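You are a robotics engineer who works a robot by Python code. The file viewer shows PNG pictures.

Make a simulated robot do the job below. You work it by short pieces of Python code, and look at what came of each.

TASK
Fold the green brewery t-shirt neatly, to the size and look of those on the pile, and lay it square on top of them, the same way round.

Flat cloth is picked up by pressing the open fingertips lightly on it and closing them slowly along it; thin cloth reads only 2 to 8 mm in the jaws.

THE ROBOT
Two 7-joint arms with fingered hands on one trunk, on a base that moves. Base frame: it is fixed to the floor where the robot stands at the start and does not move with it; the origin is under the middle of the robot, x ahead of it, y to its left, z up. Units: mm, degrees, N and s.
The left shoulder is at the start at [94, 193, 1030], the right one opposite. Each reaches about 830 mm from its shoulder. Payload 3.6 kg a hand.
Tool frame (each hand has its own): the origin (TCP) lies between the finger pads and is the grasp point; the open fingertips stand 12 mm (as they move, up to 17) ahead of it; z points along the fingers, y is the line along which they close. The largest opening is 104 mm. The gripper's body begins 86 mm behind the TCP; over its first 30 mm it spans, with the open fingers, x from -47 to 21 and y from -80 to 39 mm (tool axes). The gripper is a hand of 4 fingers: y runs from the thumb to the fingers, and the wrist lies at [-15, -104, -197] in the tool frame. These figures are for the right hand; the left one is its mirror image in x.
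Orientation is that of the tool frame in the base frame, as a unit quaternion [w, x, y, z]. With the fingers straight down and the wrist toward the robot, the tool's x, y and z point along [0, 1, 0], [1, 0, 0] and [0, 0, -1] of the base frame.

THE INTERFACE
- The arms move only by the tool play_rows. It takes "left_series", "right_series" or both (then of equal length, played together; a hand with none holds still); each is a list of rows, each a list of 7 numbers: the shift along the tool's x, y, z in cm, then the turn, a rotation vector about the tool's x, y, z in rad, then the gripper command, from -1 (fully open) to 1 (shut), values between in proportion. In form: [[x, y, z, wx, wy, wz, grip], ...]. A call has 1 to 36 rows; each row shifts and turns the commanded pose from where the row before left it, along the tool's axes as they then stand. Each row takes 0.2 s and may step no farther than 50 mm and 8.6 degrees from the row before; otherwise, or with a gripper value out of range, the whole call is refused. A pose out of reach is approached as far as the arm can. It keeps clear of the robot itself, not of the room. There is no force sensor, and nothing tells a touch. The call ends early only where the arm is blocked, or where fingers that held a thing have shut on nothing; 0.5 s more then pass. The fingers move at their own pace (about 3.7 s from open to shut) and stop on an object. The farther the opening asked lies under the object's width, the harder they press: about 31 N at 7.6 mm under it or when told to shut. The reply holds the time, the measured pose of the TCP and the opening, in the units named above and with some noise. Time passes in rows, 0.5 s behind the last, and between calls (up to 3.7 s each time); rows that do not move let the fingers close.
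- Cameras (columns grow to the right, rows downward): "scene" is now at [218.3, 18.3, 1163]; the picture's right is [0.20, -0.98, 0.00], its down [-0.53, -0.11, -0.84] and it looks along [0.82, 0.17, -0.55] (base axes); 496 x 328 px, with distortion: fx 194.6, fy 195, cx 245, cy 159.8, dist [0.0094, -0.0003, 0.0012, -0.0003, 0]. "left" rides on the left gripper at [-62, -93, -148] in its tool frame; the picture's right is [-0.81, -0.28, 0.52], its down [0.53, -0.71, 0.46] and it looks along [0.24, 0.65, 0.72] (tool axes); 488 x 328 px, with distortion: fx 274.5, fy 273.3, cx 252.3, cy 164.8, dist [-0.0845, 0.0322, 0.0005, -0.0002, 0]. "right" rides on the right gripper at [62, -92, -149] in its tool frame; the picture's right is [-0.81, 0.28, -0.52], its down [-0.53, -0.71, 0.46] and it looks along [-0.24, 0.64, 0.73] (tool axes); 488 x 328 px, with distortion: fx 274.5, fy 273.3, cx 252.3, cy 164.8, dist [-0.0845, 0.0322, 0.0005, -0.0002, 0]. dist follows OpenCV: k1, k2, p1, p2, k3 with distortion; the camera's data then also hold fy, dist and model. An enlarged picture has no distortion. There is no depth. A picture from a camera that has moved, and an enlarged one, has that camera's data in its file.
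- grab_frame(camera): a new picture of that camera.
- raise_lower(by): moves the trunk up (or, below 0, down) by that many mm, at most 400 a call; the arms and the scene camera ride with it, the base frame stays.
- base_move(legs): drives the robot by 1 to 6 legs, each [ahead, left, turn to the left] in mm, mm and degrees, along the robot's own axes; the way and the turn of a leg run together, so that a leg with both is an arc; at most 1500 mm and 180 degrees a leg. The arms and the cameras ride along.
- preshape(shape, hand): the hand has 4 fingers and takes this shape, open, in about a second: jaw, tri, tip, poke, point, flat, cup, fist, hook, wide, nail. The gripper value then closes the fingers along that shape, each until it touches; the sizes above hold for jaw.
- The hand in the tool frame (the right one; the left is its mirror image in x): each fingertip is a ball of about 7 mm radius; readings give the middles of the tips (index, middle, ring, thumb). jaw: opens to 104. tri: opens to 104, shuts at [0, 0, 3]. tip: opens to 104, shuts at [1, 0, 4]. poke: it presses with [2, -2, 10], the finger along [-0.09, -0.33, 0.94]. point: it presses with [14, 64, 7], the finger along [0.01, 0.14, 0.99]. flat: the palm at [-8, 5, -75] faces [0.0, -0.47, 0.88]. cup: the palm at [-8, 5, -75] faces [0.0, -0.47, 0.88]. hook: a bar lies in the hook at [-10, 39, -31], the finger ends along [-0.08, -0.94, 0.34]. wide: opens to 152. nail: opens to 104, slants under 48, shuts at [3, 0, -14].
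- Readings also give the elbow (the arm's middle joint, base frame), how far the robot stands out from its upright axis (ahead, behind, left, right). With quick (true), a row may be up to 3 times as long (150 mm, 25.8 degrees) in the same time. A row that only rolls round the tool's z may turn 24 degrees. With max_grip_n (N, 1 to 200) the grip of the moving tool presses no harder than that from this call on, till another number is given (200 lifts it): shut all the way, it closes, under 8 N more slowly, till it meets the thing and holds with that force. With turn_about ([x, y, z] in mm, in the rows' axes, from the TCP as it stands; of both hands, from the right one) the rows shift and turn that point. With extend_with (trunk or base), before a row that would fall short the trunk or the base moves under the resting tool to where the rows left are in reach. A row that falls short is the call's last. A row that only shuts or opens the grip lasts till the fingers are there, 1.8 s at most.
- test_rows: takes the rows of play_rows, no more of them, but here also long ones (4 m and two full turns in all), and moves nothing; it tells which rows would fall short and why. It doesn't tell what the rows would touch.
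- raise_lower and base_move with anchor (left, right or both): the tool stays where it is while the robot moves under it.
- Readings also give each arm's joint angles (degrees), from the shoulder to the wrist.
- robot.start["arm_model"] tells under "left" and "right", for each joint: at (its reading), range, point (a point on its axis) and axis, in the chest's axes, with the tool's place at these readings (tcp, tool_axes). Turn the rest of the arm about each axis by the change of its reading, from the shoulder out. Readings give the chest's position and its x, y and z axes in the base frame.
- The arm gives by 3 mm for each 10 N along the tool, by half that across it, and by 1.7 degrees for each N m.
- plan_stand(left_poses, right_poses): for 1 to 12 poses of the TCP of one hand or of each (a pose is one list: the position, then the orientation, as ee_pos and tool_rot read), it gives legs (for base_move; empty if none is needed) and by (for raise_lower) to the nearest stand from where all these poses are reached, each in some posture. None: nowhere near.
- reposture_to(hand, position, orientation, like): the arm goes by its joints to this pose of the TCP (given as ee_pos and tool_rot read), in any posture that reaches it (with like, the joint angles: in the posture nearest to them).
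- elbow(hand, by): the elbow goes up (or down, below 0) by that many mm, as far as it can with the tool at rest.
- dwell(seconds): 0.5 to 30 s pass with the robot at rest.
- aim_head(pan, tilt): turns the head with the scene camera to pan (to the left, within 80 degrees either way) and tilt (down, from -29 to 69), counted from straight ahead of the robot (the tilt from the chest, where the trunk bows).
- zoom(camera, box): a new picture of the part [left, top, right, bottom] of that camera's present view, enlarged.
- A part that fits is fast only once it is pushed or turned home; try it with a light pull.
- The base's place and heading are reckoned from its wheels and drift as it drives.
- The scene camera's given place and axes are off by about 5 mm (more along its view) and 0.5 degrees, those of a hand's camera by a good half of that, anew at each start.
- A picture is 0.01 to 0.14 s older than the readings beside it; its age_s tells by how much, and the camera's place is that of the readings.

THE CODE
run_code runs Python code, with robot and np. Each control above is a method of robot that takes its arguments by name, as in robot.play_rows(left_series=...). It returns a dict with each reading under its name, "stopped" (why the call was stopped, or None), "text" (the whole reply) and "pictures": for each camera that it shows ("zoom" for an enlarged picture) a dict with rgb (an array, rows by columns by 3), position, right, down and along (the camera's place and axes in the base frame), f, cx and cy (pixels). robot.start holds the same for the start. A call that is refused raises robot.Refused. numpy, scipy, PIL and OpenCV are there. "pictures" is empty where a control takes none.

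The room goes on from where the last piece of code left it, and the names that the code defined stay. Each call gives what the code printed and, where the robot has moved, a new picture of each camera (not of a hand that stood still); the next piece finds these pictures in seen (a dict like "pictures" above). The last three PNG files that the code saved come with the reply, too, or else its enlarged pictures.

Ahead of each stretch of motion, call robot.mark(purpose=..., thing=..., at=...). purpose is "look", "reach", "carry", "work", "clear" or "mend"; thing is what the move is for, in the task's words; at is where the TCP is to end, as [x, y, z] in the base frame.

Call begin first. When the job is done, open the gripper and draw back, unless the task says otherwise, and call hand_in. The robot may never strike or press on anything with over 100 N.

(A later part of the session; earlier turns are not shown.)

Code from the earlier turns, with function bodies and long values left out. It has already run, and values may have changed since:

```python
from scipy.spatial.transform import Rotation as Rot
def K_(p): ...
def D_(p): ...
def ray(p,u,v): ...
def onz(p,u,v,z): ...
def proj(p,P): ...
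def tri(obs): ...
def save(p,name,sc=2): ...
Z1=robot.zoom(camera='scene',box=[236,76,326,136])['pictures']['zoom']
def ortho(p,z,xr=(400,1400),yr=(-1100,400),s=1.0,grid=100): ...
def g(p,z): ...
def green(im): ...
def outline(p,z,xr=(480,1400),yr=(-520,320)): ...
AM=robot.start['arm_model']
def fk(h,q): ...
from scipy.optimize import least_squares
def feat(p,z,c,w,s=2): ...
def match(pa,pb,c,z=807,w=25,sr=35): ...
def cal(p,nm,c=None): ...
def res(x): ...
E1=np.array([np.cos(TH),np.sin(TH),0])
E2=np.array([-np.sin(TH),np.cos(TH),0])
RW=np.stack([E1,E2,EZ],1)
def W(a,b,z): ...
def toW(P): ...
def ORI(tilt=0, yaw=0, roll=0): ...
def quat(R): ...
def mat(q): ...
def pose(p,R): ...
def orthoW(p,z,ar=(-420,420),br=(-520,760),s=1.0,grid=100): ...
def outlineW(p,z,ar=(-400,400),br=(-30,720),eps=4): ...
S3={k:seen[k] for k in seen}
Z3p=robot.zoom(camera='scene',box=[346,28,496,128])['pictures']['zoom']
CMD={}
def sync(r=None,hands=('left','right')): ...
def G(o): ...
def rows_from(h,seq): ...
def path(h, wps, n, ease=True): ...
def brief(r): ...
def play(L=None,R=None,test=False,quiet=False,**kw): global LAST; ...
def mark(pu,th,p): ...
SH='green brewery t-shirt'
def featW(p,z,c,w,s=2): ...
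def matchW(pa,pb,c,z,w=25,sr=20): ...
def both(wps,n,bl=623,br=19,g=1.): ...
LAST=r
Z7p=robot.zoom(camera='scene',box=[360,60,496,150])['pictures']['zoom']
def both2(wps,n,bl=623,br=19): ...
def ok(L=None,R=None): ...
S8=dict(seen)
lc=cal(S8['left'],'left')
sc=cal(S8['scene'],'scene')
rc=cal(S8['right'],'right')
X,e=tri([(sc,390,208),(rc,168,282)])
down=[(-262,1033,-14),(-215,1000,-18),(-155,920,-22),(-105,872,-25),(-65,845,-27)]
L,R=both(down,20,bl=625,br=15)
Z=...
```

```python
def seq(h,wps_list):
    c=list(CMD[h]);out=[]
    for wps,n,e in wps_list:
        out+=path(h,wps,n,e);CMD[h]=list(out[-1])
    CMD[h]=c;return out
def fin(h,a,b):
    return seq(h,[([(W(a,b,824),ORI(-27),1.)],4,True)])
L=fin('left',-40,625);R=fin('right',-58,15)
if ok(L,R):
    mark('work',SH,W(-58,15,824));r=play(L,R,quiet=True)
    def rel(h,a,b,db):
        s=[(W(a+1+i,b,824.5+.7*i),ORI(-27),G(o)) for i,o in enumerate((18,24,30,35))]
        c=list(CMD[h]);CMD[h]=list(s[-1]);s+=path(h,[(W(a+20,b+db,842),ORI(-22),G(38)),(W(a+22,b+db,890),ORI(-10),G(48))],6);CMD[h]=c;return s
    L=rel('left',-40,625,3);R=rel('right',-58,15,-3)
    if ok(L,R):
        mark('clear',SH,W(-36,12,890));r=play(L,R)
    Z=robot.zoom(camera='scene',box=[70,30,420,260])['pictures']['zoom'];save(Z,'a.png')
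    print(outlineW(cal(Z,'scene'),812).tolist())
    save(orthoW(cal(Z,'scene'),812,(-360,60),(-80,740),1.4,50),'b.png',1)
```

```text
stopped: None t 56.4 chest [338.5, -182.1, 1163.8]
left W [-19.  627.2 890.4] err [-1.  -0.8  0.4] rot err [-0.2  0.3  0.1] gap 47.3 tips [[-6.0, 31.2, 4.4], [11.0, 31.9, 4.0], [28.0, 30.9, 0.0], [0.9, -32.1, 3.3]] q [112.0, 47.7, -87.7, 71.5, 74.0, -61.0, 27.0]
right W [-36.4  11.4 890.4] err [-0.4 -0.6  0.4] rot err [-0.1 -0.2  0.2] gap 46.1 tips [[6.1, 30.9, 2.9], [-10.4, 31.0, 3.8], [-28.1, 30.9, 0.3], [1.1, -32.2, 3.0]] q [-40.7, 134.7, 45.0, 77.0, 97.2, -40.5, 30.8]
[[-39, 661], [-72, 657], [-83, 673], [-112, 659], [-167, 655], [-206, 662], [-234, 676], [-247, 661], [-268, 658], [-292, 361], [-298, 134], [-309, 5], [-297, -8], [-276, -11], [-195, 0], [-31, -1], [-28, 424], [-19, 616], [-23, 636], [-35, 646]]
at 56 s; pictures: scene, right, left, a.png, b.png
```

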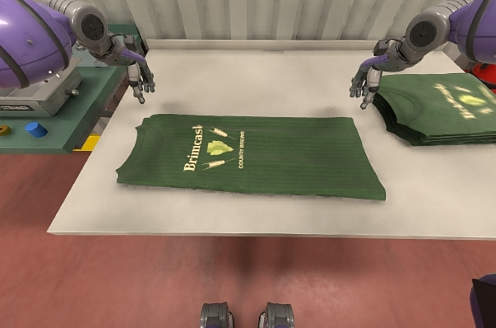

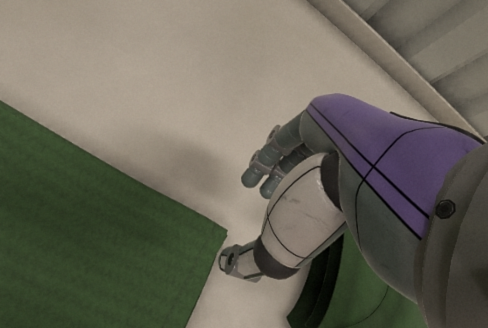

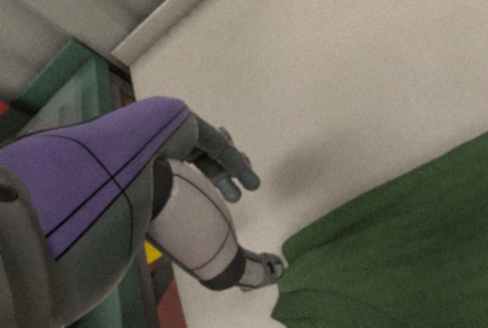

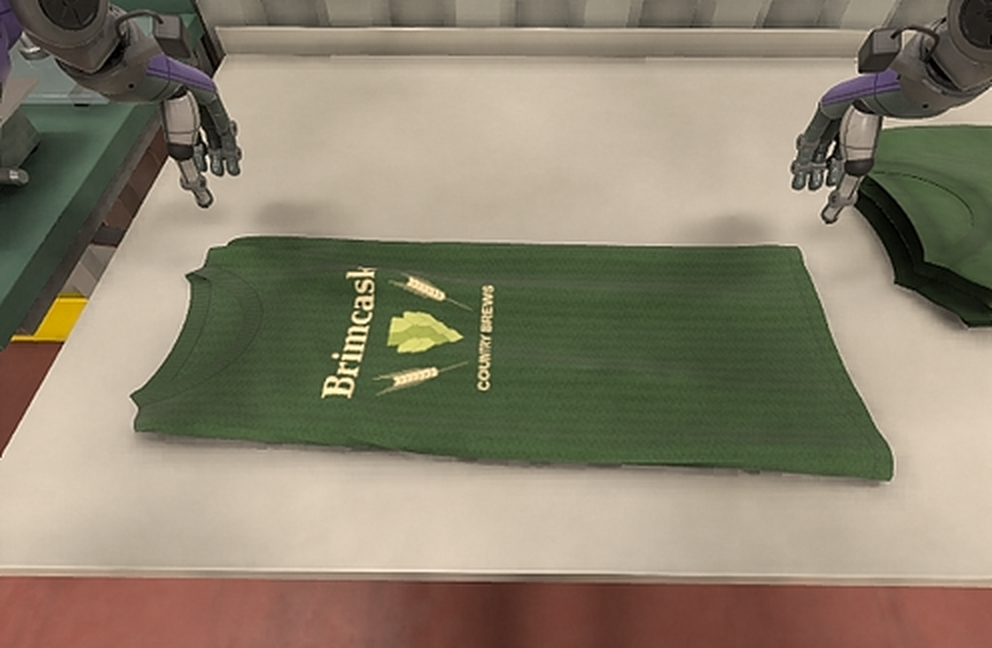

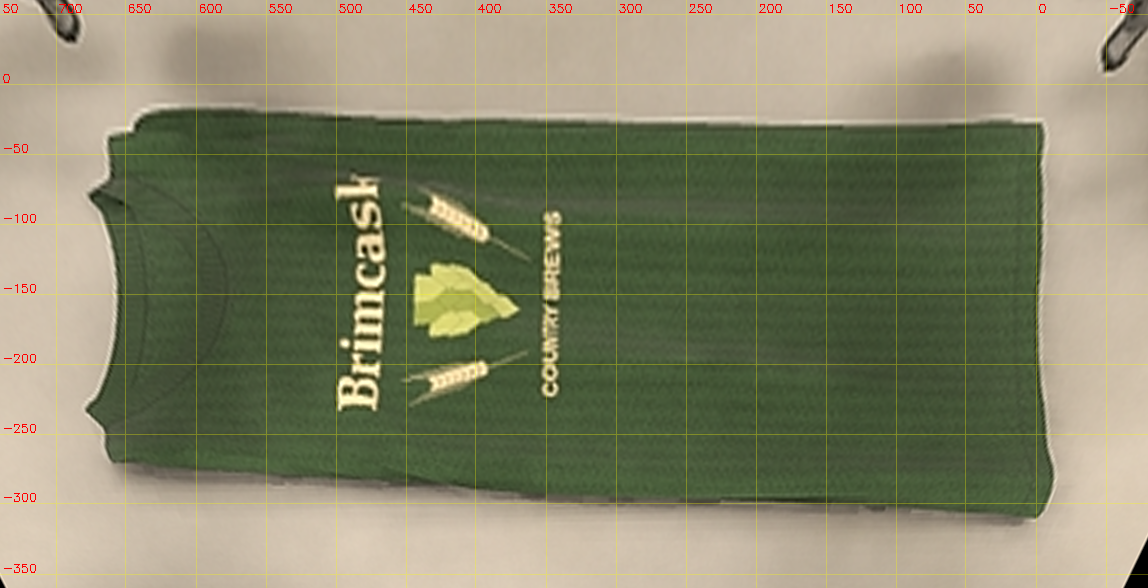

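```python
S10=dict(seen);ZS10=Z
def shifted(p,d): q=dict(p);q['position']=p['position']+d[0]*E1+d[1]*E2;return q
Z1c=shifted(cal(Z1,'scene'),(8,-7))
save(Z7p,'a.png')
save(np.vstack([np.hstack([orthoW(p,z,(-200,200),(-500,-60),1.0,50) for p in(cal(Z7p,'scene'),cal(Z3p,'scene'),Z1c)]) for z in (845,860)]),'b.png',1)
save(np.hstack([orthoW(cal(p,'right'),830,(-200,200),(-500,-60),1.2,50) for p in(S3['right'],S10['right'])]),'c.png',1)
```

```text
at 56 s; pictures: a.png, b.png, c.png
```

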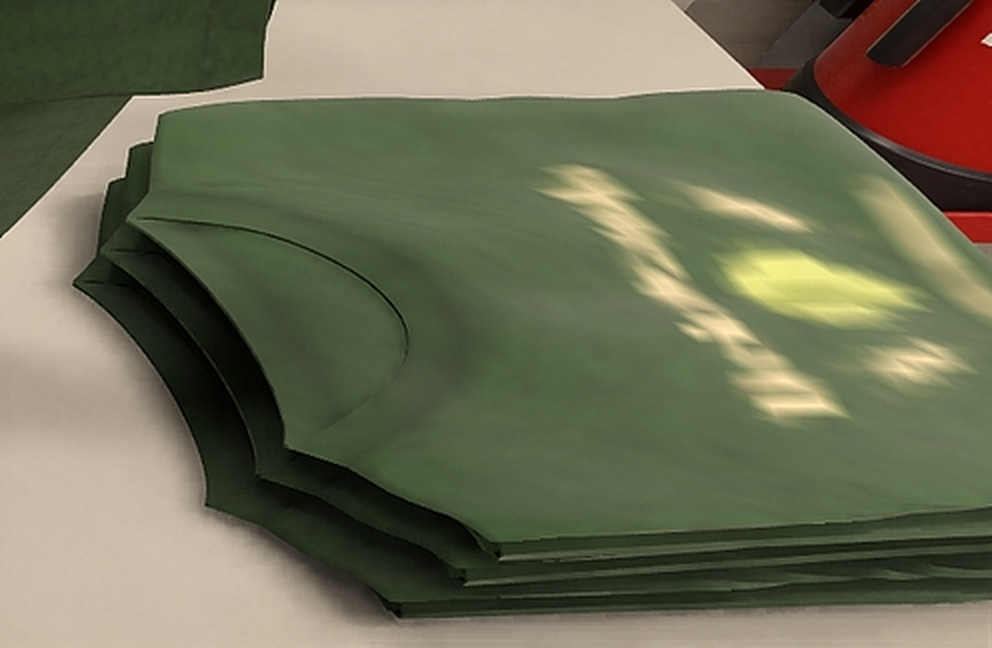

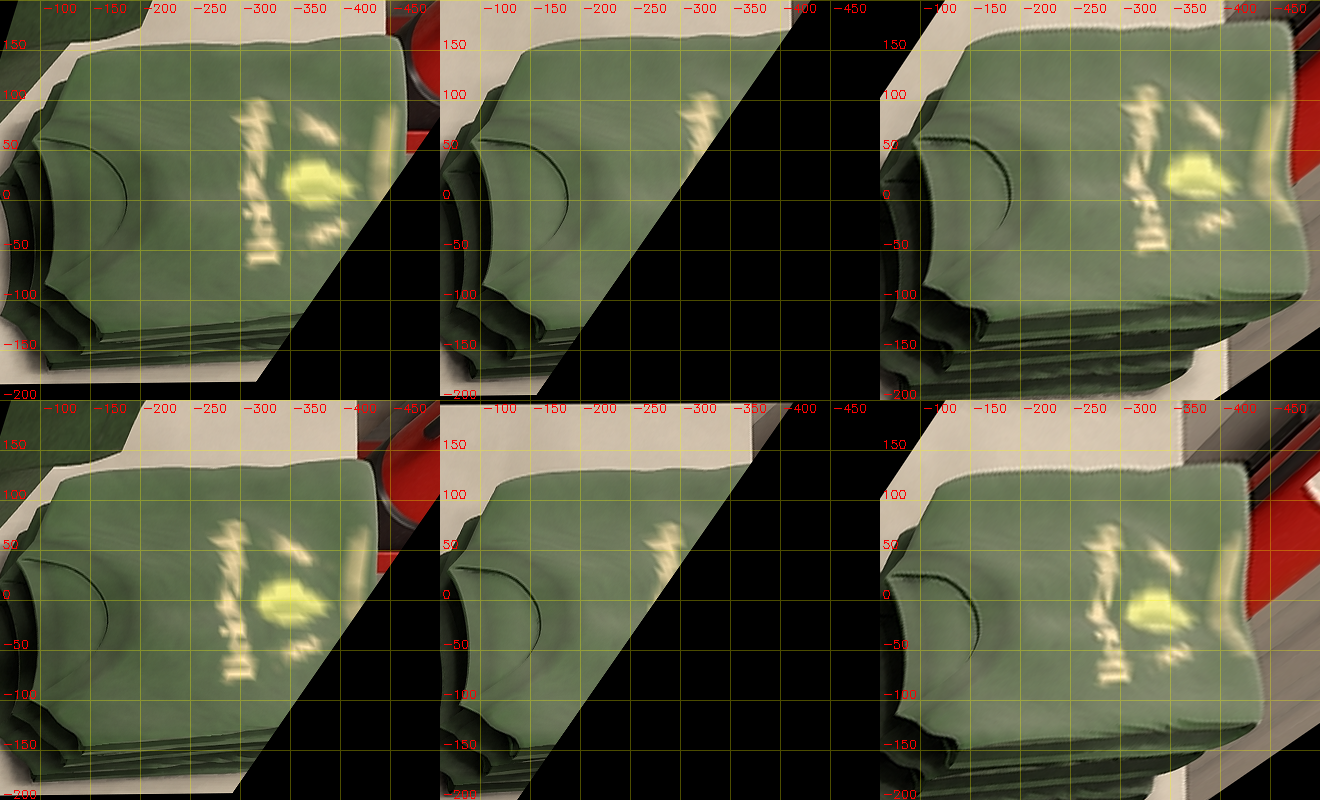

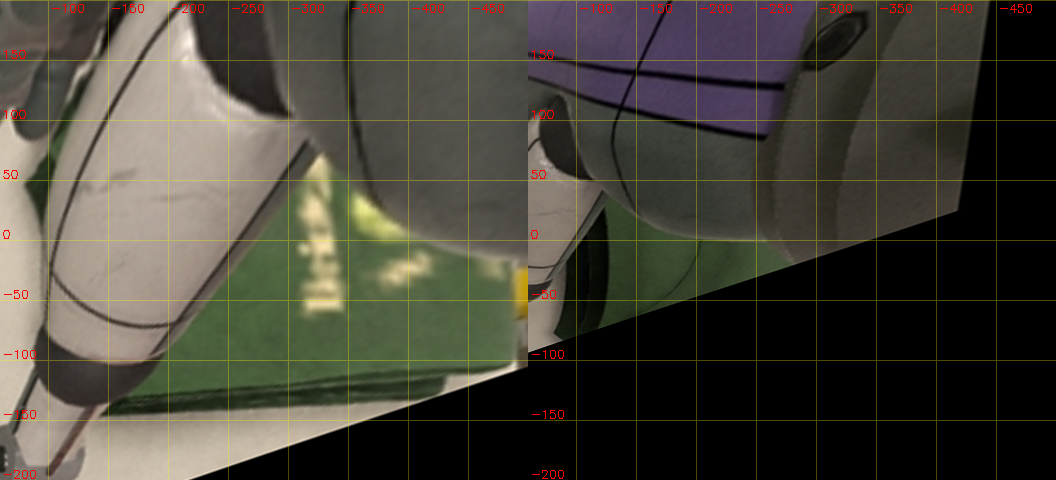

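```python
save(np.hstack([S8['left']['rgb'][240:,400:],S8['right']['rgb'][240:,:88],S8['scene']['rgb'][240:,190:300]]),'a.png',4)
lc=cal(S8['left'],'left');sc=cal(S8['scene'],'scene');rc=cal(S8['right'],'right')
X,e=tri([(sc,277,306),(rc,17,308)]);print('right knee',toW(X),e)
X,e=tri([(sc,215,306),(lc,484,294)]);print('left knee',toW(X),e)
print(LAST['text'])
```

```text
right knee [-538.376  203.995  260.925] [np.float64(1.2392579487256188), np.float64(1.7813895324227083)]
left knee [-517.673  437.044  312.432] [np.float64(8.60259953730392), np.float64(12.558558935980523)]
clock: 56.4
left_ee_pos: [889.5, 185.9, 890.4]
left_tool_rot: [-0.059, 0.664, 0.743, -0.062]
left_finger_gap: 47.3
left_shape: jaw
left_fingertips: [[-6.0, 31.2, 4.4], [11.0, 31.9, 4.0], [28.0, 30.9, 0.0], [0.9, -32.1, 3.3]]
left_joint angles: [112.0, 47.7, -87.7, 71.5, 74.0, -61.0, 27.0]
left_elbow: [536.0, 248.0, 1126.0]
right_ee_pos: [943.0, -427.9, 890.4]
right_tool_rot: [-0.056, 0.664, 0.743, -0.066]
right_finger_gap: 46.1
right_shape: jaw
right_fingertips: [[6.1, 30.9, 2.9], [-10.4, 31.0, 3.8], [-28.1, 30.9, 0.3], [1.1, -32.2, 3.0]]
right_joint angles: [-40.7, 134.7, 45.0, 77.0, 97.2, -40.5, 30.8]
right_elbow: [629.0, -550.0, 1215.0]
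left joints allow a turn about the tool's z of: [50.0, -90.0]
right joints allow a turn about the tool's z of: [60.0, -60.0]
trunk travel left (down, up): [-388.0, 148.0]
robot x, y, heading: [283.8, -187.0, 6.7]
stands out: [720.0, 260.0, 470.0, 480.0]
chest position: [338.5, -182.1, 1163.8]
chest axes: [[0.8666, 0.1042, -0.488], [-0.1194, 0.9928, 0.0], [0.4845, 0.0583, 0.8728]]
head pan, tilt: [0.0, 55.9]
at 56 s; pictures: a.png
```

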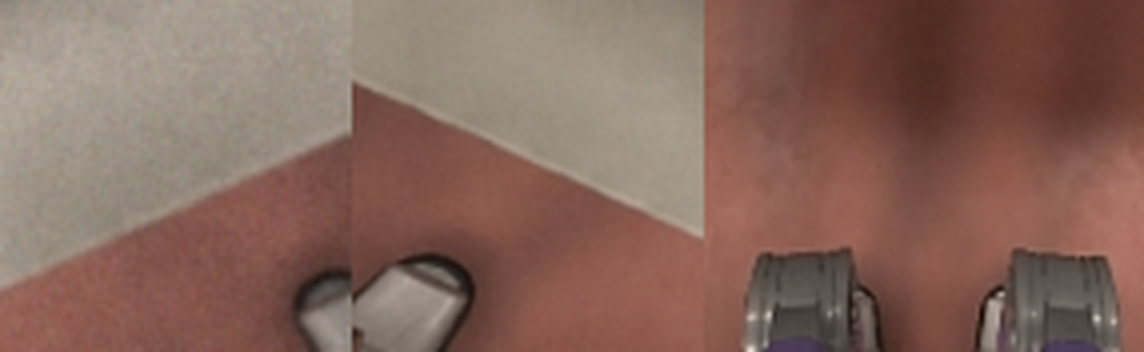

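```python
def chest_for(ar,br,yaw,dz=0):
    # chest pose for a base at (ar,br) in W with a yaw, trunk as now (+dz)
    bx,by,bh=LAST['robot x, y, heading'];Rb=Rot.from_euler('z',bh,degrees=True).as_matrix()
    cp=Rb.T@(np.array(LAST['chest position'])-[bx,by,0]);cA=Rb.T@np.array(LAST['chest axes']).T
    Rn=RW@Rot.from_euler('z',yaw,degrees=True).as_matrix()
    return W(ar,br,0)+Rn@(cp+[-0.18*dz,0,dz]),Rn@Rot.from_euler('y',-0.058*dz,degrees=True).as_matrix()@cA
def ik(h,p,R,ch,q0):
    cp,cA=ch;pt=cA.T@(p-cp);Rt=cA.T@R;rg=np.array(AM[h]['range'])
    def f(q):
        a,B,_=fk(h,q);m=np.maximum(0,15-np.minimum(q-rg[:,0],rg[:,1]-q))
        return np.r_[a-pt,200*Rot.from_matrix(B.T@Rt).as_rotvec(),0.005*(q-q0),0.03*m]
    s=least_squares(f,np.clip(q0,rg[:,0]+.1,rg[:,1]-.1),bounds=(rg[:,0],rg[:,1]),max_nfev=40)
    return s.x,np.linalg.norm(s.fun[:6])
def HO(h,tilt=0,rho=0,yaw=0):
    # jaws close along the strip; tilt>0: fingers point toward the collar side (+b)
    return ORI(-tilt,-90+yaw,rho) if h=='left' else ORI(tilt,90+yaw,-rho)
for far,near,stand in(('left','right',(-590,-560,0)),('right','left',(-570,-380,0))):
    print('far',far)
    for h,a0,a1 in((far,-78,102),(near,-243,-64)):
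        q=np.array(LAST[h+'_joint angles']);rho=12
        for nm,p,R,ch in[('pinch',W(a0,320,816),HO(h,0,rho),chest_for(-660,327,0)),('top',W(a0+100,320,1230),HO(h,0,rho),chest_for(-660,327,0)),
           ('top2',W(a1-18,-90,1230),HO(h,0,rho,3),chest_for(*stand)),('mid',W(a1-9,-270,1030),HO(h,15,rho,3),chest_for(*stand)),('end',W(a1,-435,885),HO(h,28,rho,3),chest_for(*stand))]:
            q,e=ik(h,p,R,ch,q);print(' ',h,nm,q.round(0),round(e,1))
```

```text
far left
  left pinch [ 97.  25. -80.  75.  91. -51. -53.] 0.0
  left top [140.  -5. -34.  11.  72. -91. -71.] 32.1
  left top2 [ 141.   34.  -32.   11.   62. -101. -105.] 93.0
  left mid [124.  18. -43.  11.  66. -94. -96.] 0.4
  left end [106.   5. -52.  30.  56. -81. -69.] 0.0
  right pinch [-57. 144.  56. 118.  61. -24.   3.] 0.0
  right top [-28. 147.  90.  85. 128. -69. -37.] 18.3
  right top2 [-40. 147.  90. 116.  84. -13.   8.] 360.1
  right mid [-65. 147.  90. 112.  81. -15. -13.] 177.3
  right end [-66. 147.  72.  98. 160. -14. -99.] 52.4
far right
  right pinch [-66. 147.  72.  86. 109. -29. -54.] 29.9
  right top [-37. 147.  90.  72. 125. -56. -53.] 95.2
  right top2 [-42. 147.  90.  99. 107. -21. -27.] 254.8
  right mid [-61. 147.  90.  86. 124. -30. -61.] 101.3
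  right end [ -66.  147.   75.   60.  164.  -47. -108.] 48.4
  left pinch [103.  40. -99. 118.  64. -41. -10.] 0.0
  left top [139.  23. -67.  76. 111. -85. -31.] 0.0
  left top2 [ 144.   58.  -73.   75.  124. -102.  -57.] 0.0
  left mid [128.  46. -84. 107.  98. -75. -27.] 0.0
  left end [118.  10. -97.  87.  78. -72.  -8.] 0.0
at 56 s; pictures: none, as the robot has not moved
```

```python
def wrist(h,p,R): return p+R@np.array([15 if h=='left' else -15,-104,-197])
def sh(h,ch): return ch[0]+ch[1]@np.array([20,192.6 if h=='left' else -192.6,0])
print('max reach',max(np.linalg.norm(fk('left',[100,50,-90,e,60,-50,0])[2][5]-np.array([20,192.6,0])) for e in range(2,30)),[round(np.linalg.norm(fk('left',[100,50,-90,e,60,-50,0])[2][5]-np.array([20,192.6,0]))) for e in (20,30,40,50)])
out=[]
for far,near in(('left','right'),('right','left')):
  for yaw in(-20,-10,0,10,20):
    for dz in(-60,0,60,120):
      best=None
      for br in range(-650,-100,20):
        ch=chest_for(-585,br,yaw,dz);m=0
        for h,a1,rho in((far,100,18),(near,-64,10)):
            nat=1 if h=='right' else -1
            for p,t in((W(a1-18,-100,1225),nat*25 if h=='right' else 0),(W(a1,-435,885),22)):
                m=max(m,np.linalg.norm(wrist(h,p,HO(h,t,rho,3))-sh(h,ch)))
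        if best is None or m<best[0]:best=(m,br)
      out.append((round(best[0]),far,yaw,dz,best[1]))
for o in sorted(out)[:14]:print(o)
print([o for o in out if o[2]==0])
```

```text
max reach 602.9456449112367 [601, 595, 584, 569]
(582, 'left', -20, 60, -310)
(583, 'left', -20, 0, -270)
(584, 'right', 20, 0, -310)
(589, 'left', -20, -60, -250)
(589, 'right', 20, 60, -330)
(592, 'left', -10, 60, -370)
(593, 'right', 20, -60, -290)
(594, 'left', -20, 120, -350)
(595, 'left', -10, 0, -330)
(600, 'right', 10, 0, -250)
(603, 'left', -10, 120, -410)
(605, 'right', 10, -60, -210)
(606, 'right', 20, 120, -390)
(607, 'left', -10, -60, -270)
[(633, 'left', 0, -60, -290), (624, 'left', 0, 0, -350), (622, 'left', 0, 60, -390), (630, 'left', 0, 120, -430), (633, 'right', 0, -60, -170), (632, 'right', 0, 0, -230), (642, 'right', 0, 60, -290), (664, 'right', 0, 120, -350)]
at 56 s; pictures: none, as the robot has not moved
```

```python
a=cal(S3['scene'],'scene');b=cal(S10['scene'],'scene')
print(toW(a['position']),a['along']@RW,toW(b['position']),b['along']@RW)
for p,v in((a,300),(a,327),(b,303),(b,327)):print(v,[(z,round(toW(onz(p,280,v,z))[0]+663)) for z in (100,400,600,800)])
print('sep',[(z,round(np.linalg.norm(onz(a,208,310,z)-onz(a,286,310,z))),round(np.linalg.norm(onz(b,214,312,z)-onz(b,279,312,z)))) for z in(200,400,500,600)])
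print(toW([283.8,-187,0]))
save(robot.zoom(camera='scene',box=[180,268,320,328])['pictures']['zoom'],'a.png')
```

```text
[-464.884  330.959 1128.713] [ 0.556  0.009 -0.831] [-494.183  330.926 1256.112] [ 0.557  0.009 -0.831]
300 [(100, 169), (400, 178), (600, 183), (800, 189)]
327 [(100, 82), (400, 116), (600, 139), (800, 161)]
303 [(100, 125), (400, 137), (600, 144), (800, 152)]
327 [(100, 39), (400, 73), (600, 95), (800, 118)]
sep [(200, 294, 278), (400, 231, 225), (500, 199, 199), (600, 167, 172)]
[-663.578  326.433    0.   ]
at 56 s; pictures: a.png
```

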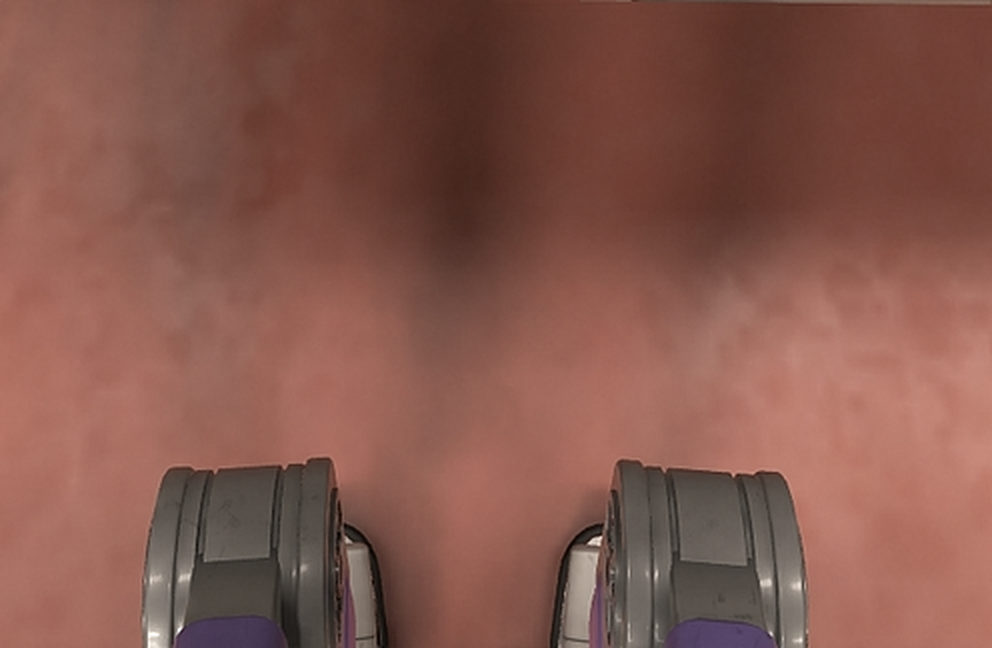

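```python
rng=np.random.default_rng(0)
def chain(h,keys,q0):
    q=np.array(q0,float);o=[]
    for nm,p,R,ch in keys:
        q,e=ik(h,p,R,ch,q);o.append((nm,q.round(0),round(e,1),toW(ch[0]+ch[1]@fk(h,q)[2][3]).round(0)))
    return o
for far,near,stand in(('right','left',(-547,-200,0)),('left','right',(-547,-300,0))):
    print('far',far)
    for h,a0,a1,rho in((far,-86,94,18),(near,-235,-56,8)):
        c0=chest_for(-663,326,0);c1=chest_for(*stand);off=-85-stand[1]
        tt=20 if h=='right' else -5
        keys=[('pinch',W(a0,320,816),HO(h,0,rho),c0),('lift',W(a0,320+off/2,1000),HO(h,tt/2,rho),c0),('top',W(a0+46,326+off,1195),HO(h,tt,rho,3),c0),
           ('top2',W(a1-18,-85,1195),HO(h,tt,rho,3),c1),('mid',W(a1-9,-260,1020),HO(h,(tt+22)/2,rho,3),c1),('end',W(a1,-425,880),HO(h,22,rho,3),c1)]
        for o in chain(h,keys,[105,35,-85,80,80,-50,-40] if h=='left' else [105,35,-85,80,80,-50,-40]):print(' ',h,*o)
print([ (i,np.round(AM['left']['axis'][i],2),np.round(AM['right']['axis'][i],2)) for i in range(2)])
# mirrored posture of the right arm
qL=np.array(LAST['left_joint angles']);pL,RL,ptsL=fk('left',qL)
for sg in np.array(np.meshgrid(*[[1,-1]]*3)).T.reshape(-1,3):
    q=qL.copy();q[[2,4,6]]*=sg
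    for s6 in(1,-1):
        q2=q.copy();q2[5]*=s6
        if np.linalg.norm(fk('right',q2)[0]*[1,-1,1]-pL)<15:print('mirror',q2)
```

```text
far right
  right pinch [ 98.  30. -84.  83.  85. -44. -49.] 0.0 [-324.    2. 1052.]
  right lift [110.  27. -73.  87.  96. -55. -43.] 0.0 [-301.   17. 1115.]
  right top [128.   4. -59.  45. 111. -72. -61.] 0.0 [-283.  134. 1215.]
  right top2 [128.   4. -59.  45. 111. -72. -61.] 0.0 [-167. -392. 1215.]
  right mid [104.  31. -56.  65. 115. -71. -78.] 0.0 [-199. -531. 1094.]
  right end [  98.   30.  -52.   25.  119.  -88. -117.] 0.0 [-204. -528. 1067.]
  left pinch [ 95.  39. -88. 112.  72. -48. -21.] 0.0 [-353.  692. 1049.]
  left lift [111.  51. -72. 121.  99. -63. -25.] 0.0 [-375.  743. 1131.]
  left top [130.  47. -61.  95. 119. -86. -32.] 0.0 [-367.  729. 1209.]
  left top2 [130.  47. -61.  95. 119. -86. -32.] 0.0 [-251.  204. 1209.]
  left mid [121.  22. -78.  98.  91. -72. -12.] 0.0 [-175.   81. 1170.]
  left end [112. -19. -91.  52.  80. -70. -16.] 0.0 [-192. -140. 1120.]
far left
  left pinch [ 98.  28. -84.  82.  84. -44. -48.] 0.0 [-322.  640. 1052.]
  left lift [110.  45. -70.  91. 102. -65. -54.] 0.0 [-352.  717. 1124.]
  left top [131.  36. -61.  51. 110. -94. -70.] 0.0 [-334.  682. 1224.]
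  left top2 [131.  36. -61.  51. 110. -94. -70.] 0.0 [-218.   56. 1224.]
  left mid [117.  25. -73.  73.  89. -72. -44.] 0.0 [-180.   -3. 1154.]
  left end [112. -16. -87.  29.  79. -63. -44.] 0.0 [-185. -223. 1119.]
  right pinch [ 95.  41. -88. 113.  73. -47. -22.] 0.0 [-357.  -50. 1051.]
  right lift [111.  28. -76. 113.  85. -54.  -9.] 0.0 [-303.   13. 1118.]
  right top [126.   3. -62.  76. 102. -63. -22.] 0.0 [-281.  141. 1205.]
  right top2 [126.   3. -62.  76. 102. -63. -22.] 0.0 [-165. -486. 1205.]
  right mid [ 98.  35. -59. 103. 103. -59. -39.] 0.0 [-217. -653. 1071.]
  right end [ 75.  52. -51.  94. 118. -63. -78.] 0.0 [-311. -726. 1022.]
[(0, array([ 0., -1.,  0.]), array([ 0., -1.,  0.])), (1, array([-0.89,  0.  ,  0.46]), array([-0.75,  0.  , -0.67]))]
mirror [112.   47.7 -87.7  71.5  74.  -61.   27. ]
at 56 s; pictures: none, as the robot has not moved
```

```python
c0=(np.array(LAST['chest position']),np.array(LAST['chest axes']).T)
for tb,tz,yw in((280,900,0),(200,930,-20)):
    pT=W(-86,tb,tz);RT=HO('right',0,18,yw)
    qT,e=ik('right',pT,RT,c0,np.array([100,30,-84,83,85,-44,-49.]));print(qT.round(0),e)
    q0=np.array(LAST['right_joint angles'])
    for t in np.linspace(0,1,9):
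        p,R_,pts=fk('right',q0+(qT-q0)*t);print(round(t,2),toW(c0[0]+c0[1]@p).round(0),'elbow',toW(c0[0]+c0[1]@pts[3]).round(0),'wrist',toW(c0[0]+c0[1]@pts[5]).round(0))
```

```text
[105.  38. -81.  91.  92. -52. -48.] 9.69025865062649e-05
0.0 [-36.  11. 891.] elbow [-362.  -74. 1215.] wrist [-105.   -3. 1103.]
0.12 [ -78. -143.  948.] elbow [-432. -122. 1246.] wrist [-157. -120. 1156.]
0.25 [-148. -237.  952.] elbow [-502. -157. 1235.] wrist [-227. -205. 1159.]
0.38 [-202. -257.  905.] elbow [-549. -176. 1189.] wrist [-278. -244. 1115.]
0.5 [-209. -207.  841.] elbow [-560. -178. 1126.] wrist [-286. -231. 1050.]
0.62 [-174. -101.  800.] elbow [-530. -163. 1069.] wrist [-249. -168. 1000.]
0.75 [-125.   34.  804.] elbow [-469. -132. 1038.] wrist [-190.  -67.  993.]
0.88 [-93. 170. 846.] elbow [-396.  -88. 1046.] wrist [-144.   55. 1031.]
1.0 [-86. 280. 900.] elbow [-332.  -34. 1094.] wrist [-133.  176. 1092.]
[106.  50. -78. 101.  80. -53. -25.] 0.0034915076772530805
0.0 [-36.  11. 891.] elbow [-362.  -74. 1215.] wrist [-105.   -3. 1103.]
0.12 [ -72. -128.  952.] elbow [-427. -117. 1250.] wrist [-153. -104. 1159.]
0.25 [-135. -217.  968.] elbow [-494. -150. 1248.] wrist [-216. -180. 1173.]
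0.38 [-186. -246.  938.] elbow [-543. -172. 1213.] wrist [-266. -219. 1145.]
0.5 [-200. -213.  888.] elbow [-561. -179. 1159.] wrist [-281. -215. 1096.]
0.62 [-175. -131.  851.] elbow [-543. -174. 1107.] wrist [-259. -168. 1055.]
0.75 [-133.  -19.  849.] elbow [-495. -155. 1074.] wrist [-215.  -87. 1046.]
0.88 [-99.  99. 881.] elbow [-432. -125. 1073.] wrist [-177.   14. 1073.]
1.0 [-86. 200. 930.] elbow [-371.  -86. 1109.] wrist [-166.  118. 1122.]
at 56 s; pictures: none, as the robot has not moved
```

```python
sync()
for h in CMD: CMD[h][2]=G(48)
L=path('left',[(W(-170,520,930),HO('left',0,5,40),G(76))],9)
R=path('right',[(W(-70,110,990),HO('right',0,6,-55),G(76))],9)
if ok(L,R):
    mark('reach',SH,W(-86,320,816));r=play(L,R)
    pT=W(-86,300,945);RT=HO('right',0,18,-5)
    qT,e=ik('right',pT,RT,c0,np.array([105,35,-81,88,92,-52,-48.]));print(qT,e)
    try:
        r=robot.reposture_to(hand='right',position=pT.tolist(),orientation=[float(v) for v in quat(RT)],like=qT.tolist());LAST=r;CMD['right'][:2]=[pT,RT];brief(r)
    except robot.Refused as ex: print('refused',ex)
    P11=robot.grab_frame(camera='scene')['pictures']['scene'];robot.grab_frame(camera='right')
```

```text
stopped: None t 58.5 chest [338.0, -182.3, 1165.0]
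left W [-169.5  520.7  929.8] err [ 0.5  0.7 -0.2] rot err [-0.2  0.3 -0. ] gap 76.0 tips [[-6.5, 44.0, 3.8], [11.1, 44.9, 3.9], [27.8, 45.7, -0.3], [0.1, -45.1, 2.4]] q [110.5, 67.9, -85.1, 117.1, 81.3, -51.4, -1.4]
right W [-70.8 110.2 990.3] err [-0.8  0.2  0.3] rot err [-0.3  0.1  0.1] gap 76.8 tips [[6.3, 45.1, 4.0], [-11.4, 45.0, 3.3], [-27.1, 45.3, 0.3], [0.5, -46.4, 2.9]] q [-29.1, 128.7, 51.3, 97.8, 97.5, -38.5, 6.9]
[110.36   35.758 -80.506  93.439  87.599 -54.333 -35.307] 0.0002787695650288658
stopped: None t 63.3 chest [338.3, -182.2, 1165.0]
left W [-169.1  520.1  929.1] err [ 0.9  0.1 -0.9] rot err [-0.1  0.1 -0.1] gap 76.2 tips [[-6.5, 44.0, 3.8], [11.1, 44.9, 3.9], [27.8, 45.7, -0.3], [0.1, -45.1, 2.4]] q [111.3, 67.8, -86.1, 116.9, 81.4, -51.2, -1.2]
right W [-85.7 300.2 945.1] err [0.3 0.2 0.1] rot err [-0.2  0.3  0. ] gap 77.0 tips [[6.3, 45.1, 4.0], [-11.4, 45.0, 3.3], [-27.1, 45.3, 0.3], [0.5, -46.4, 2.9]] q [111.2, 35.8, -82.0, 93.0, 88.9, -53.3, -35.7]
at 63 s; pictures: scene, right, left
```

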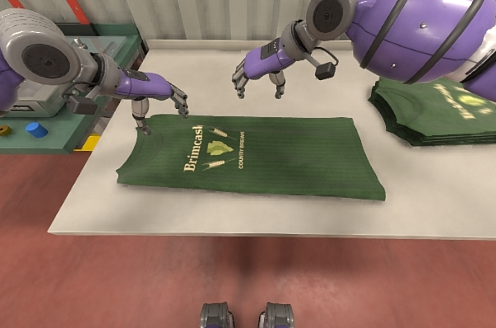

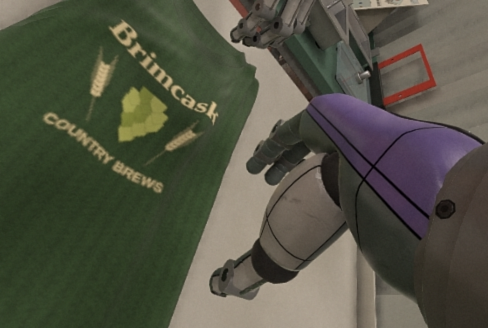

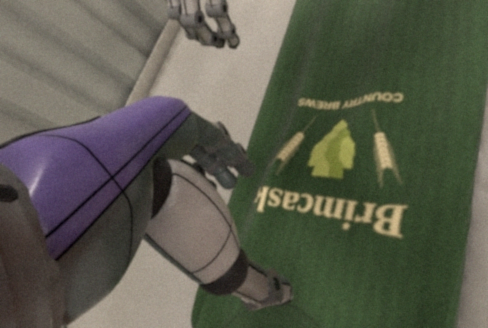

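```python
S11=dict(seen)
ZR=robot.zoom(camera='right',box=[0,0,300,220])['pictures']['zoom'];ZL=robot.zoom(camera='left',box=[188,0,488,328])['pictures']['zoom']
save(ZR,'a.png')
for c in((-155,350),(-200,485),(-110,485),(-155,420)):
    print(c,[(z,matchW(cal(S11['left'],'left'),cal(S11['right'],'right'),c,z,25)) for z in(806,812,818)])
save(np.vstack([orthoW(cal(S11[k],k),810,(-340,20),(100,740),1.4,50) for k in('left','right')]),'b.png',1)
```

```text
(-155, 350) [(806, (-0.5, 1.5, 0.89)), (812, (1.5, -6.0, 0.91)), (818, (3.5, -13.5, 0.91))]
(-200, 485) [(806, (-2.0, 8.5, 0.82)), (812, (0.0, 0.5, 0.85)), (818, (2.0, -7.0, 0.87))]
(-110, 485) [(806, (-3.5, 8.5, 0.59)), (812, (-20.0, 0.5, 0.59)), (818, (-18.5, -7.0, 0.62))]
(-155, 420) [(806, (-2.0, 8.0, 0.97)), (812, (0.0, 0.5, 0.96)), (818, (2.0, -7.0, 0.98))]
at 63 s; pictures: a.png, b.png
```

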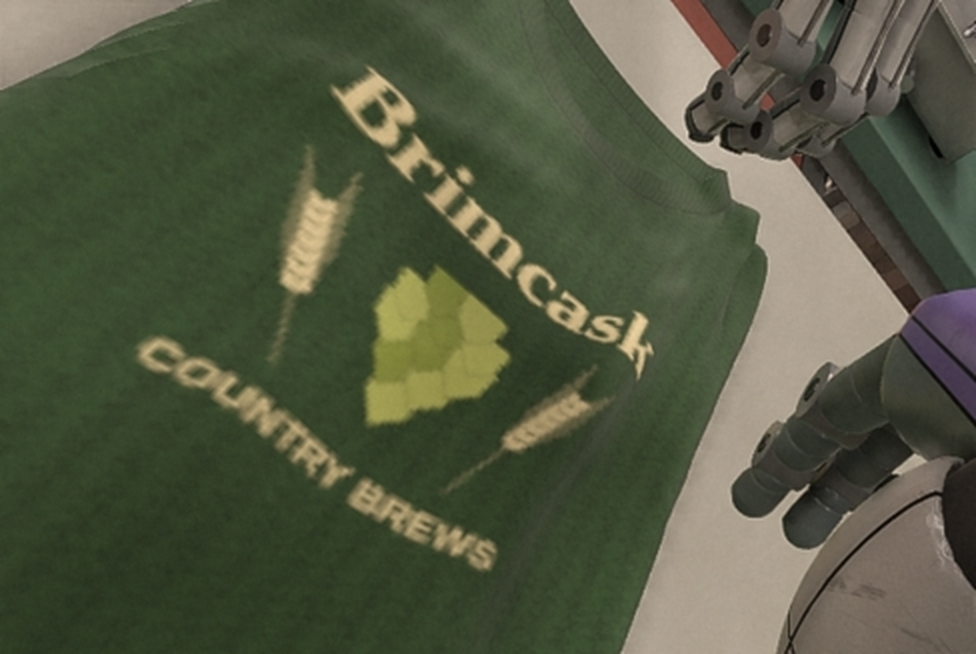

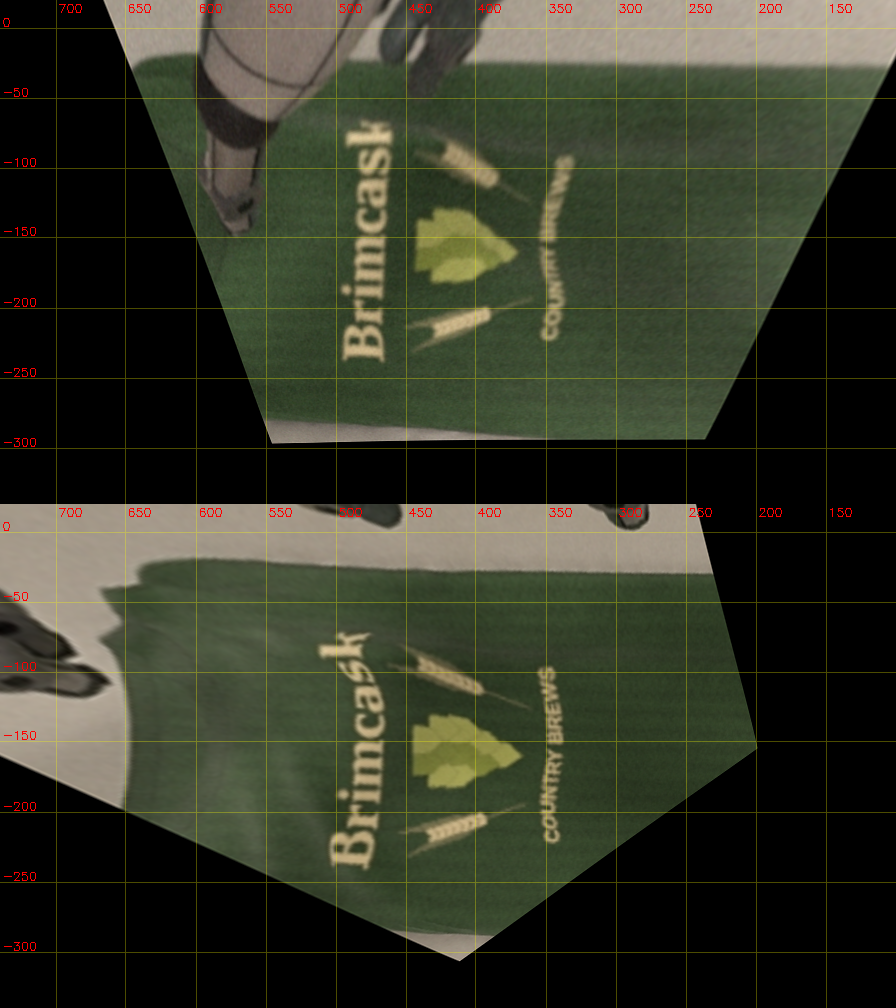

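```python
RL0=HO('left',-1.3,8,-2);RR0=HO('right',2,18,-2)
aN,aF=-235,-88;bN,bF=322.5,317.5
L=path('left',[(W(aN,bN+10,865),RL0,G(76)),(W(aN,bN,830),RL0,G(76)),(W(aN,bN,813),RL0,G(76))],13)
R=path('right',[(W(aF,bF,865),RR0,G(76)),(W(aF,bF,830),RR0,G(76)),(W(aF,bF,813.5),RR0,G(76))],13)
if ok(L,R):
    mark('reach',SH,W(aF,bF,814));r=play(L,R)
    save(robot.zoom(camera='scene',box=[150,70,350,210])['pictures']['zoom'],'a.png')
```

```text
stopped: None t 66.4 chest [337.4, -182.3, 1164.0]
left W [-234.4  322.7  814.7] err [0.6 0.2 1.7] rot err [ 0.2  0.3 -0.1] gap 76.0 tips [[-6.2, 44.9, 4.2], [11.1, 44.9, 3.9], [27.8, 45.7, -0.3], [0.1, -46.9, 2.1]] q [100.3, 39.5, -94.4, 111.2, 77.5, -41.9, -24.8]
right W [-87.6 317.9 816.1] err [0.4 0.4 2.6] rot err [-0.  -0.2  0.3] gap 77.0 tips [[6.4, 44.2, 3.9], [-11.4, 45.0, 3.3], [-27.1, 45.3, 0.3], [-1.3, -46.2, 3.5]] q [97.7, 31.5, -85.2, 84.5, 85.9, -40.8, -47.4]
at 66 s; pictures: scene, right, left, a.png
```

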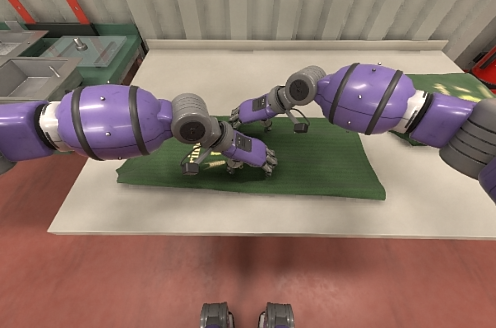

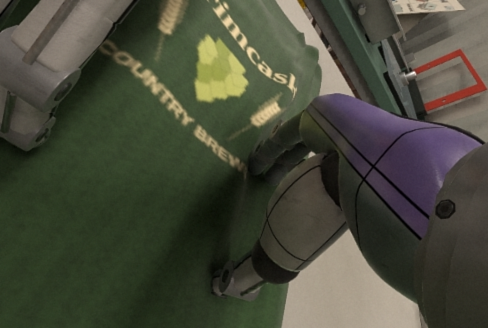

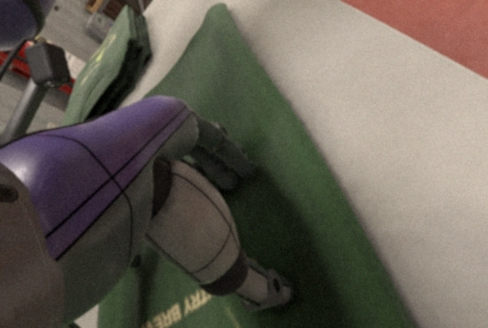

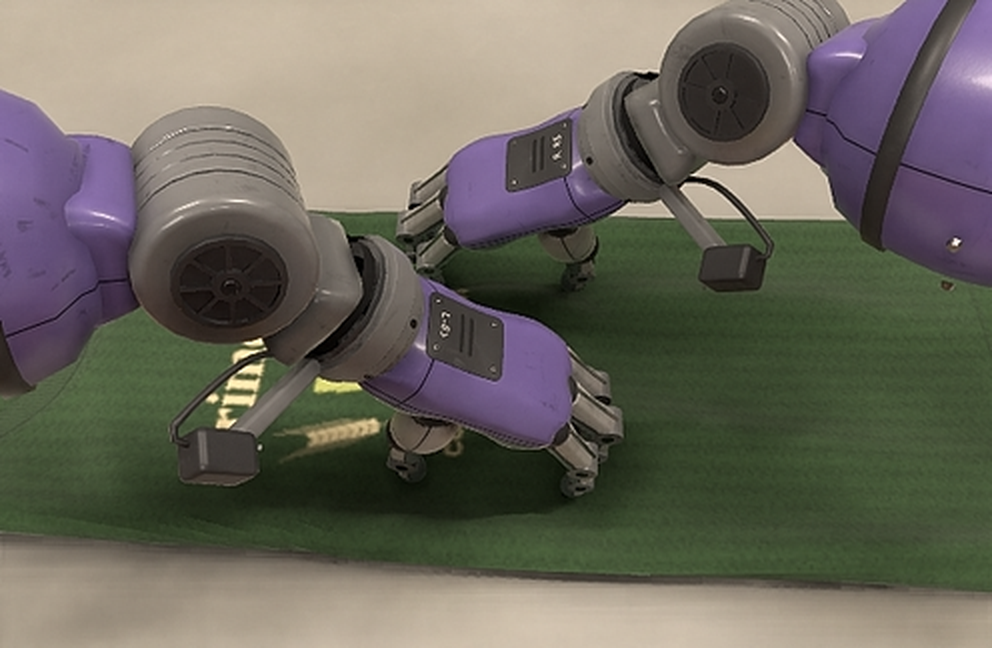

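```python
mark('work',SH,W(aF,bF-4,813))
n=15;L=[];R=[]
for i in range(n):
    o=max(0,76-5.4*(i+1));f=min(1,(i+1)/13)
    L.append((W(aN,bN+4*f,811.8),RL0,G(o)));R.append((W(aF,bF-4*f,812.8),RR0,G(o)))
r=play(L,R)
Z=robot.zoom(camera='scene',box=[70,30,420,260])['pictures']['zoom'];save(Z,'a.png')
save(robot.zoom(camera='left',box=[170,100,410,328])['pictures']['zoom'],'b.png')
save(robot.zoom(camera='right',box=[90,100,330,328])['pictures']['zoom'],'c.png')
```

```text
stopped: None t 72.1 chest [337.5, -182.2, 1163.9]
left W [-234.4  325.9  814.3] err [ 0.6 -0.6  2.5] rot err [-0.1  0.3  0.1] gap 13.0 tips [[-0.4, 15.3, 3.1], [10.8, 14.8, 3.0], [28.3, 10.8, 0.6], [-0.8, -4.5, -0.9]] q [100.1, 40.1, -94.3, 111.3, 78.2, -41.6, -25.9]
right W [-88.4 314.6 815. ] err [-0.4  1.1  2.2] rot err [-0.3 -0.1  0.1] gap 12.5 tips [[0.0, 16.9, 3.6], [-11.9, 13.4, 3.0], [-27.7, 9.9, 1.6], [0.4, -3.7, -0.3]] q [97.4, 32.0, -85.0, 84.7, 86.4, -40.8, -48.3]
at 73 s; pictures: scene, right, left, a.png, b.png, c.png
```

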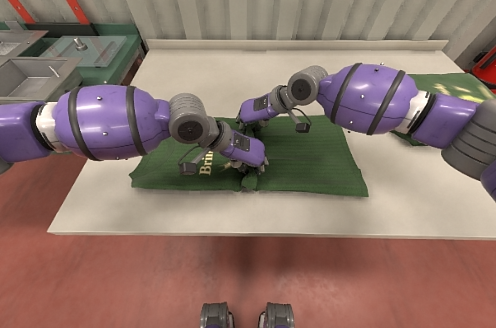

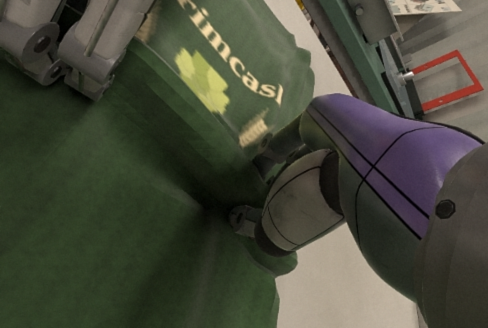

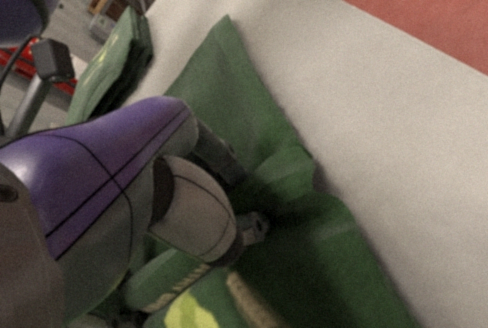

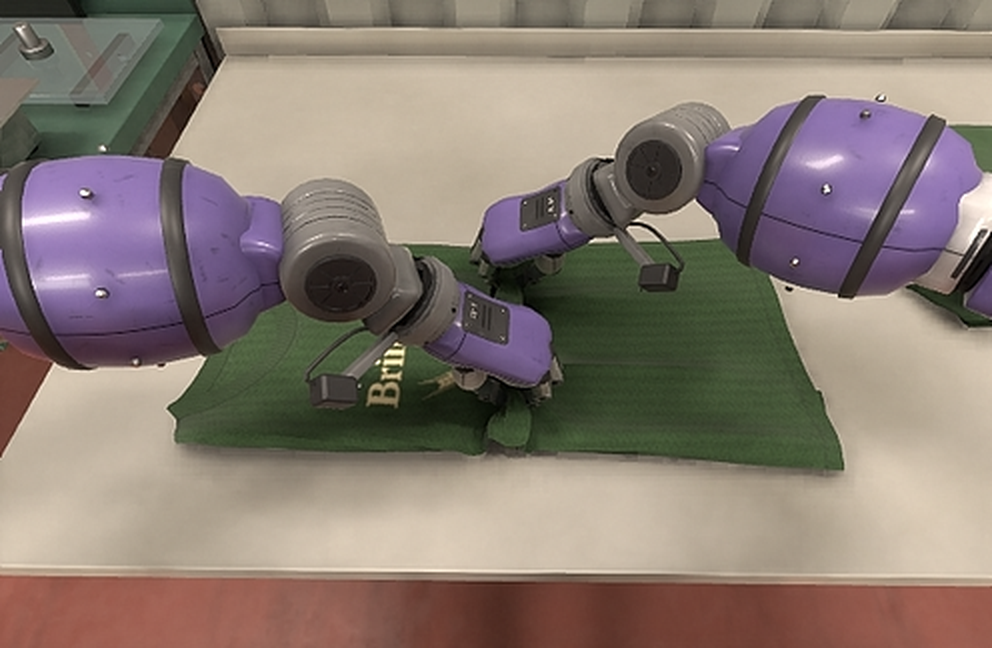

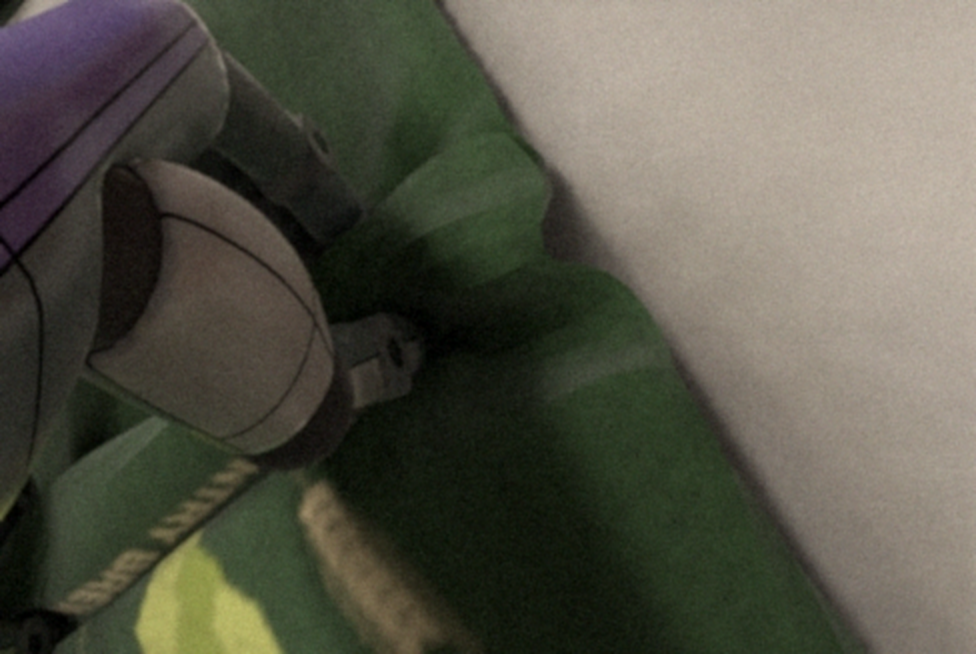

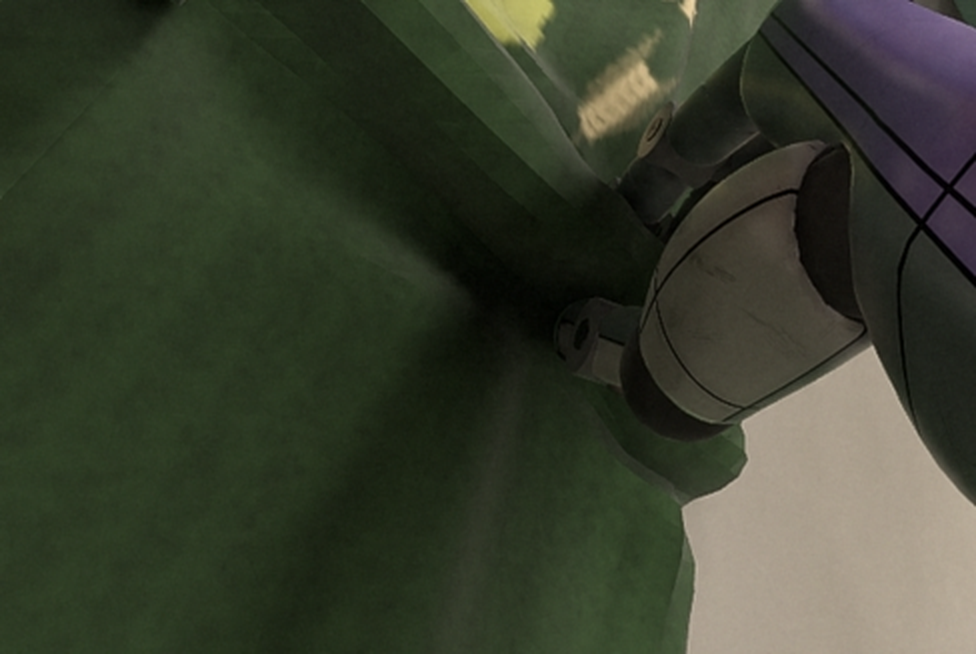

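```python
def pair(ca,cb,z,psi,tl,tr,g=1.,hs=74.,rl=8,rr=18):
    e=np.array([np.cos(np.radians(psi)),np.sin(np.radians(psi))]);f=np.array([-e[1],e[0]]);c=np.array([ca,cb])
    pl=c-hs*e+4.5*np.cos(np.radians(tl))*f;pr=c+hs*e-4.5*np.cos(np.radians(tr))*f
    return (W(*pl,z-4.5*np.sin(np.radians(tl))*-1),HO('left',tl,rl,psi),g),(W(*pr,z-4.5*np.sin(np.radians(tr))),HO('right',tr,rr,psi),g)
def both3(ws,n,ease=True):
    pp=[pair(*w) for w in ws];return path('left',[p[0] for p in pp],n,ease),path('right',[p[1] for p in pp],n,ease)
L,R=both3([(-161.5,320,860,-2,-1,2),(-161.5,335,970,-2,-1,6),(-155,385,1100,-1,-2,12),(-121,446,1200,3,-3,16)],26)
if ok(L,R):
    mark('work',SH,R[-1][0]);r=play(L,R)
    Z=robot.zoom(camera='scene',box=[60,0,400,230])['pictures']['zoom'];save(Z,'a.png')
```

```text
stopped: None t 79.3 chest [338.4, -182.1, 1164.7]
left W [-194.3  446.8 1198.5] err [ 0.8  0.2 -1.3] rot err [ 0.  -0.1  0.1] gap 7.2 tips [[-6.1, 14.0, 3.5], [12.2, 12.6, 4.4], [27.6, 7.4, 1.4], [-2.3, -4.5, -0.3]] q [135.4, 48.4, -68.0, 94.7, 121.9, -84.8, -33.1]
right W [ -46.3  445.5 1198.1] err [ 0.6 -0.1 -0.7] rot err [-0.  -0.2 -0.1] gap 5.1 tips [[4.8, 18.1, 5.6], [-10.6, 10.6, 4.3], [-27.3, 5.9, 0.4], [5.0, -1.0, 0.4]] q [130.5, 4.1, -63.7, 45.6, 111.0, -71.7, -57.7]
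at 79 s; pictures: scene, right, left, a.png
```

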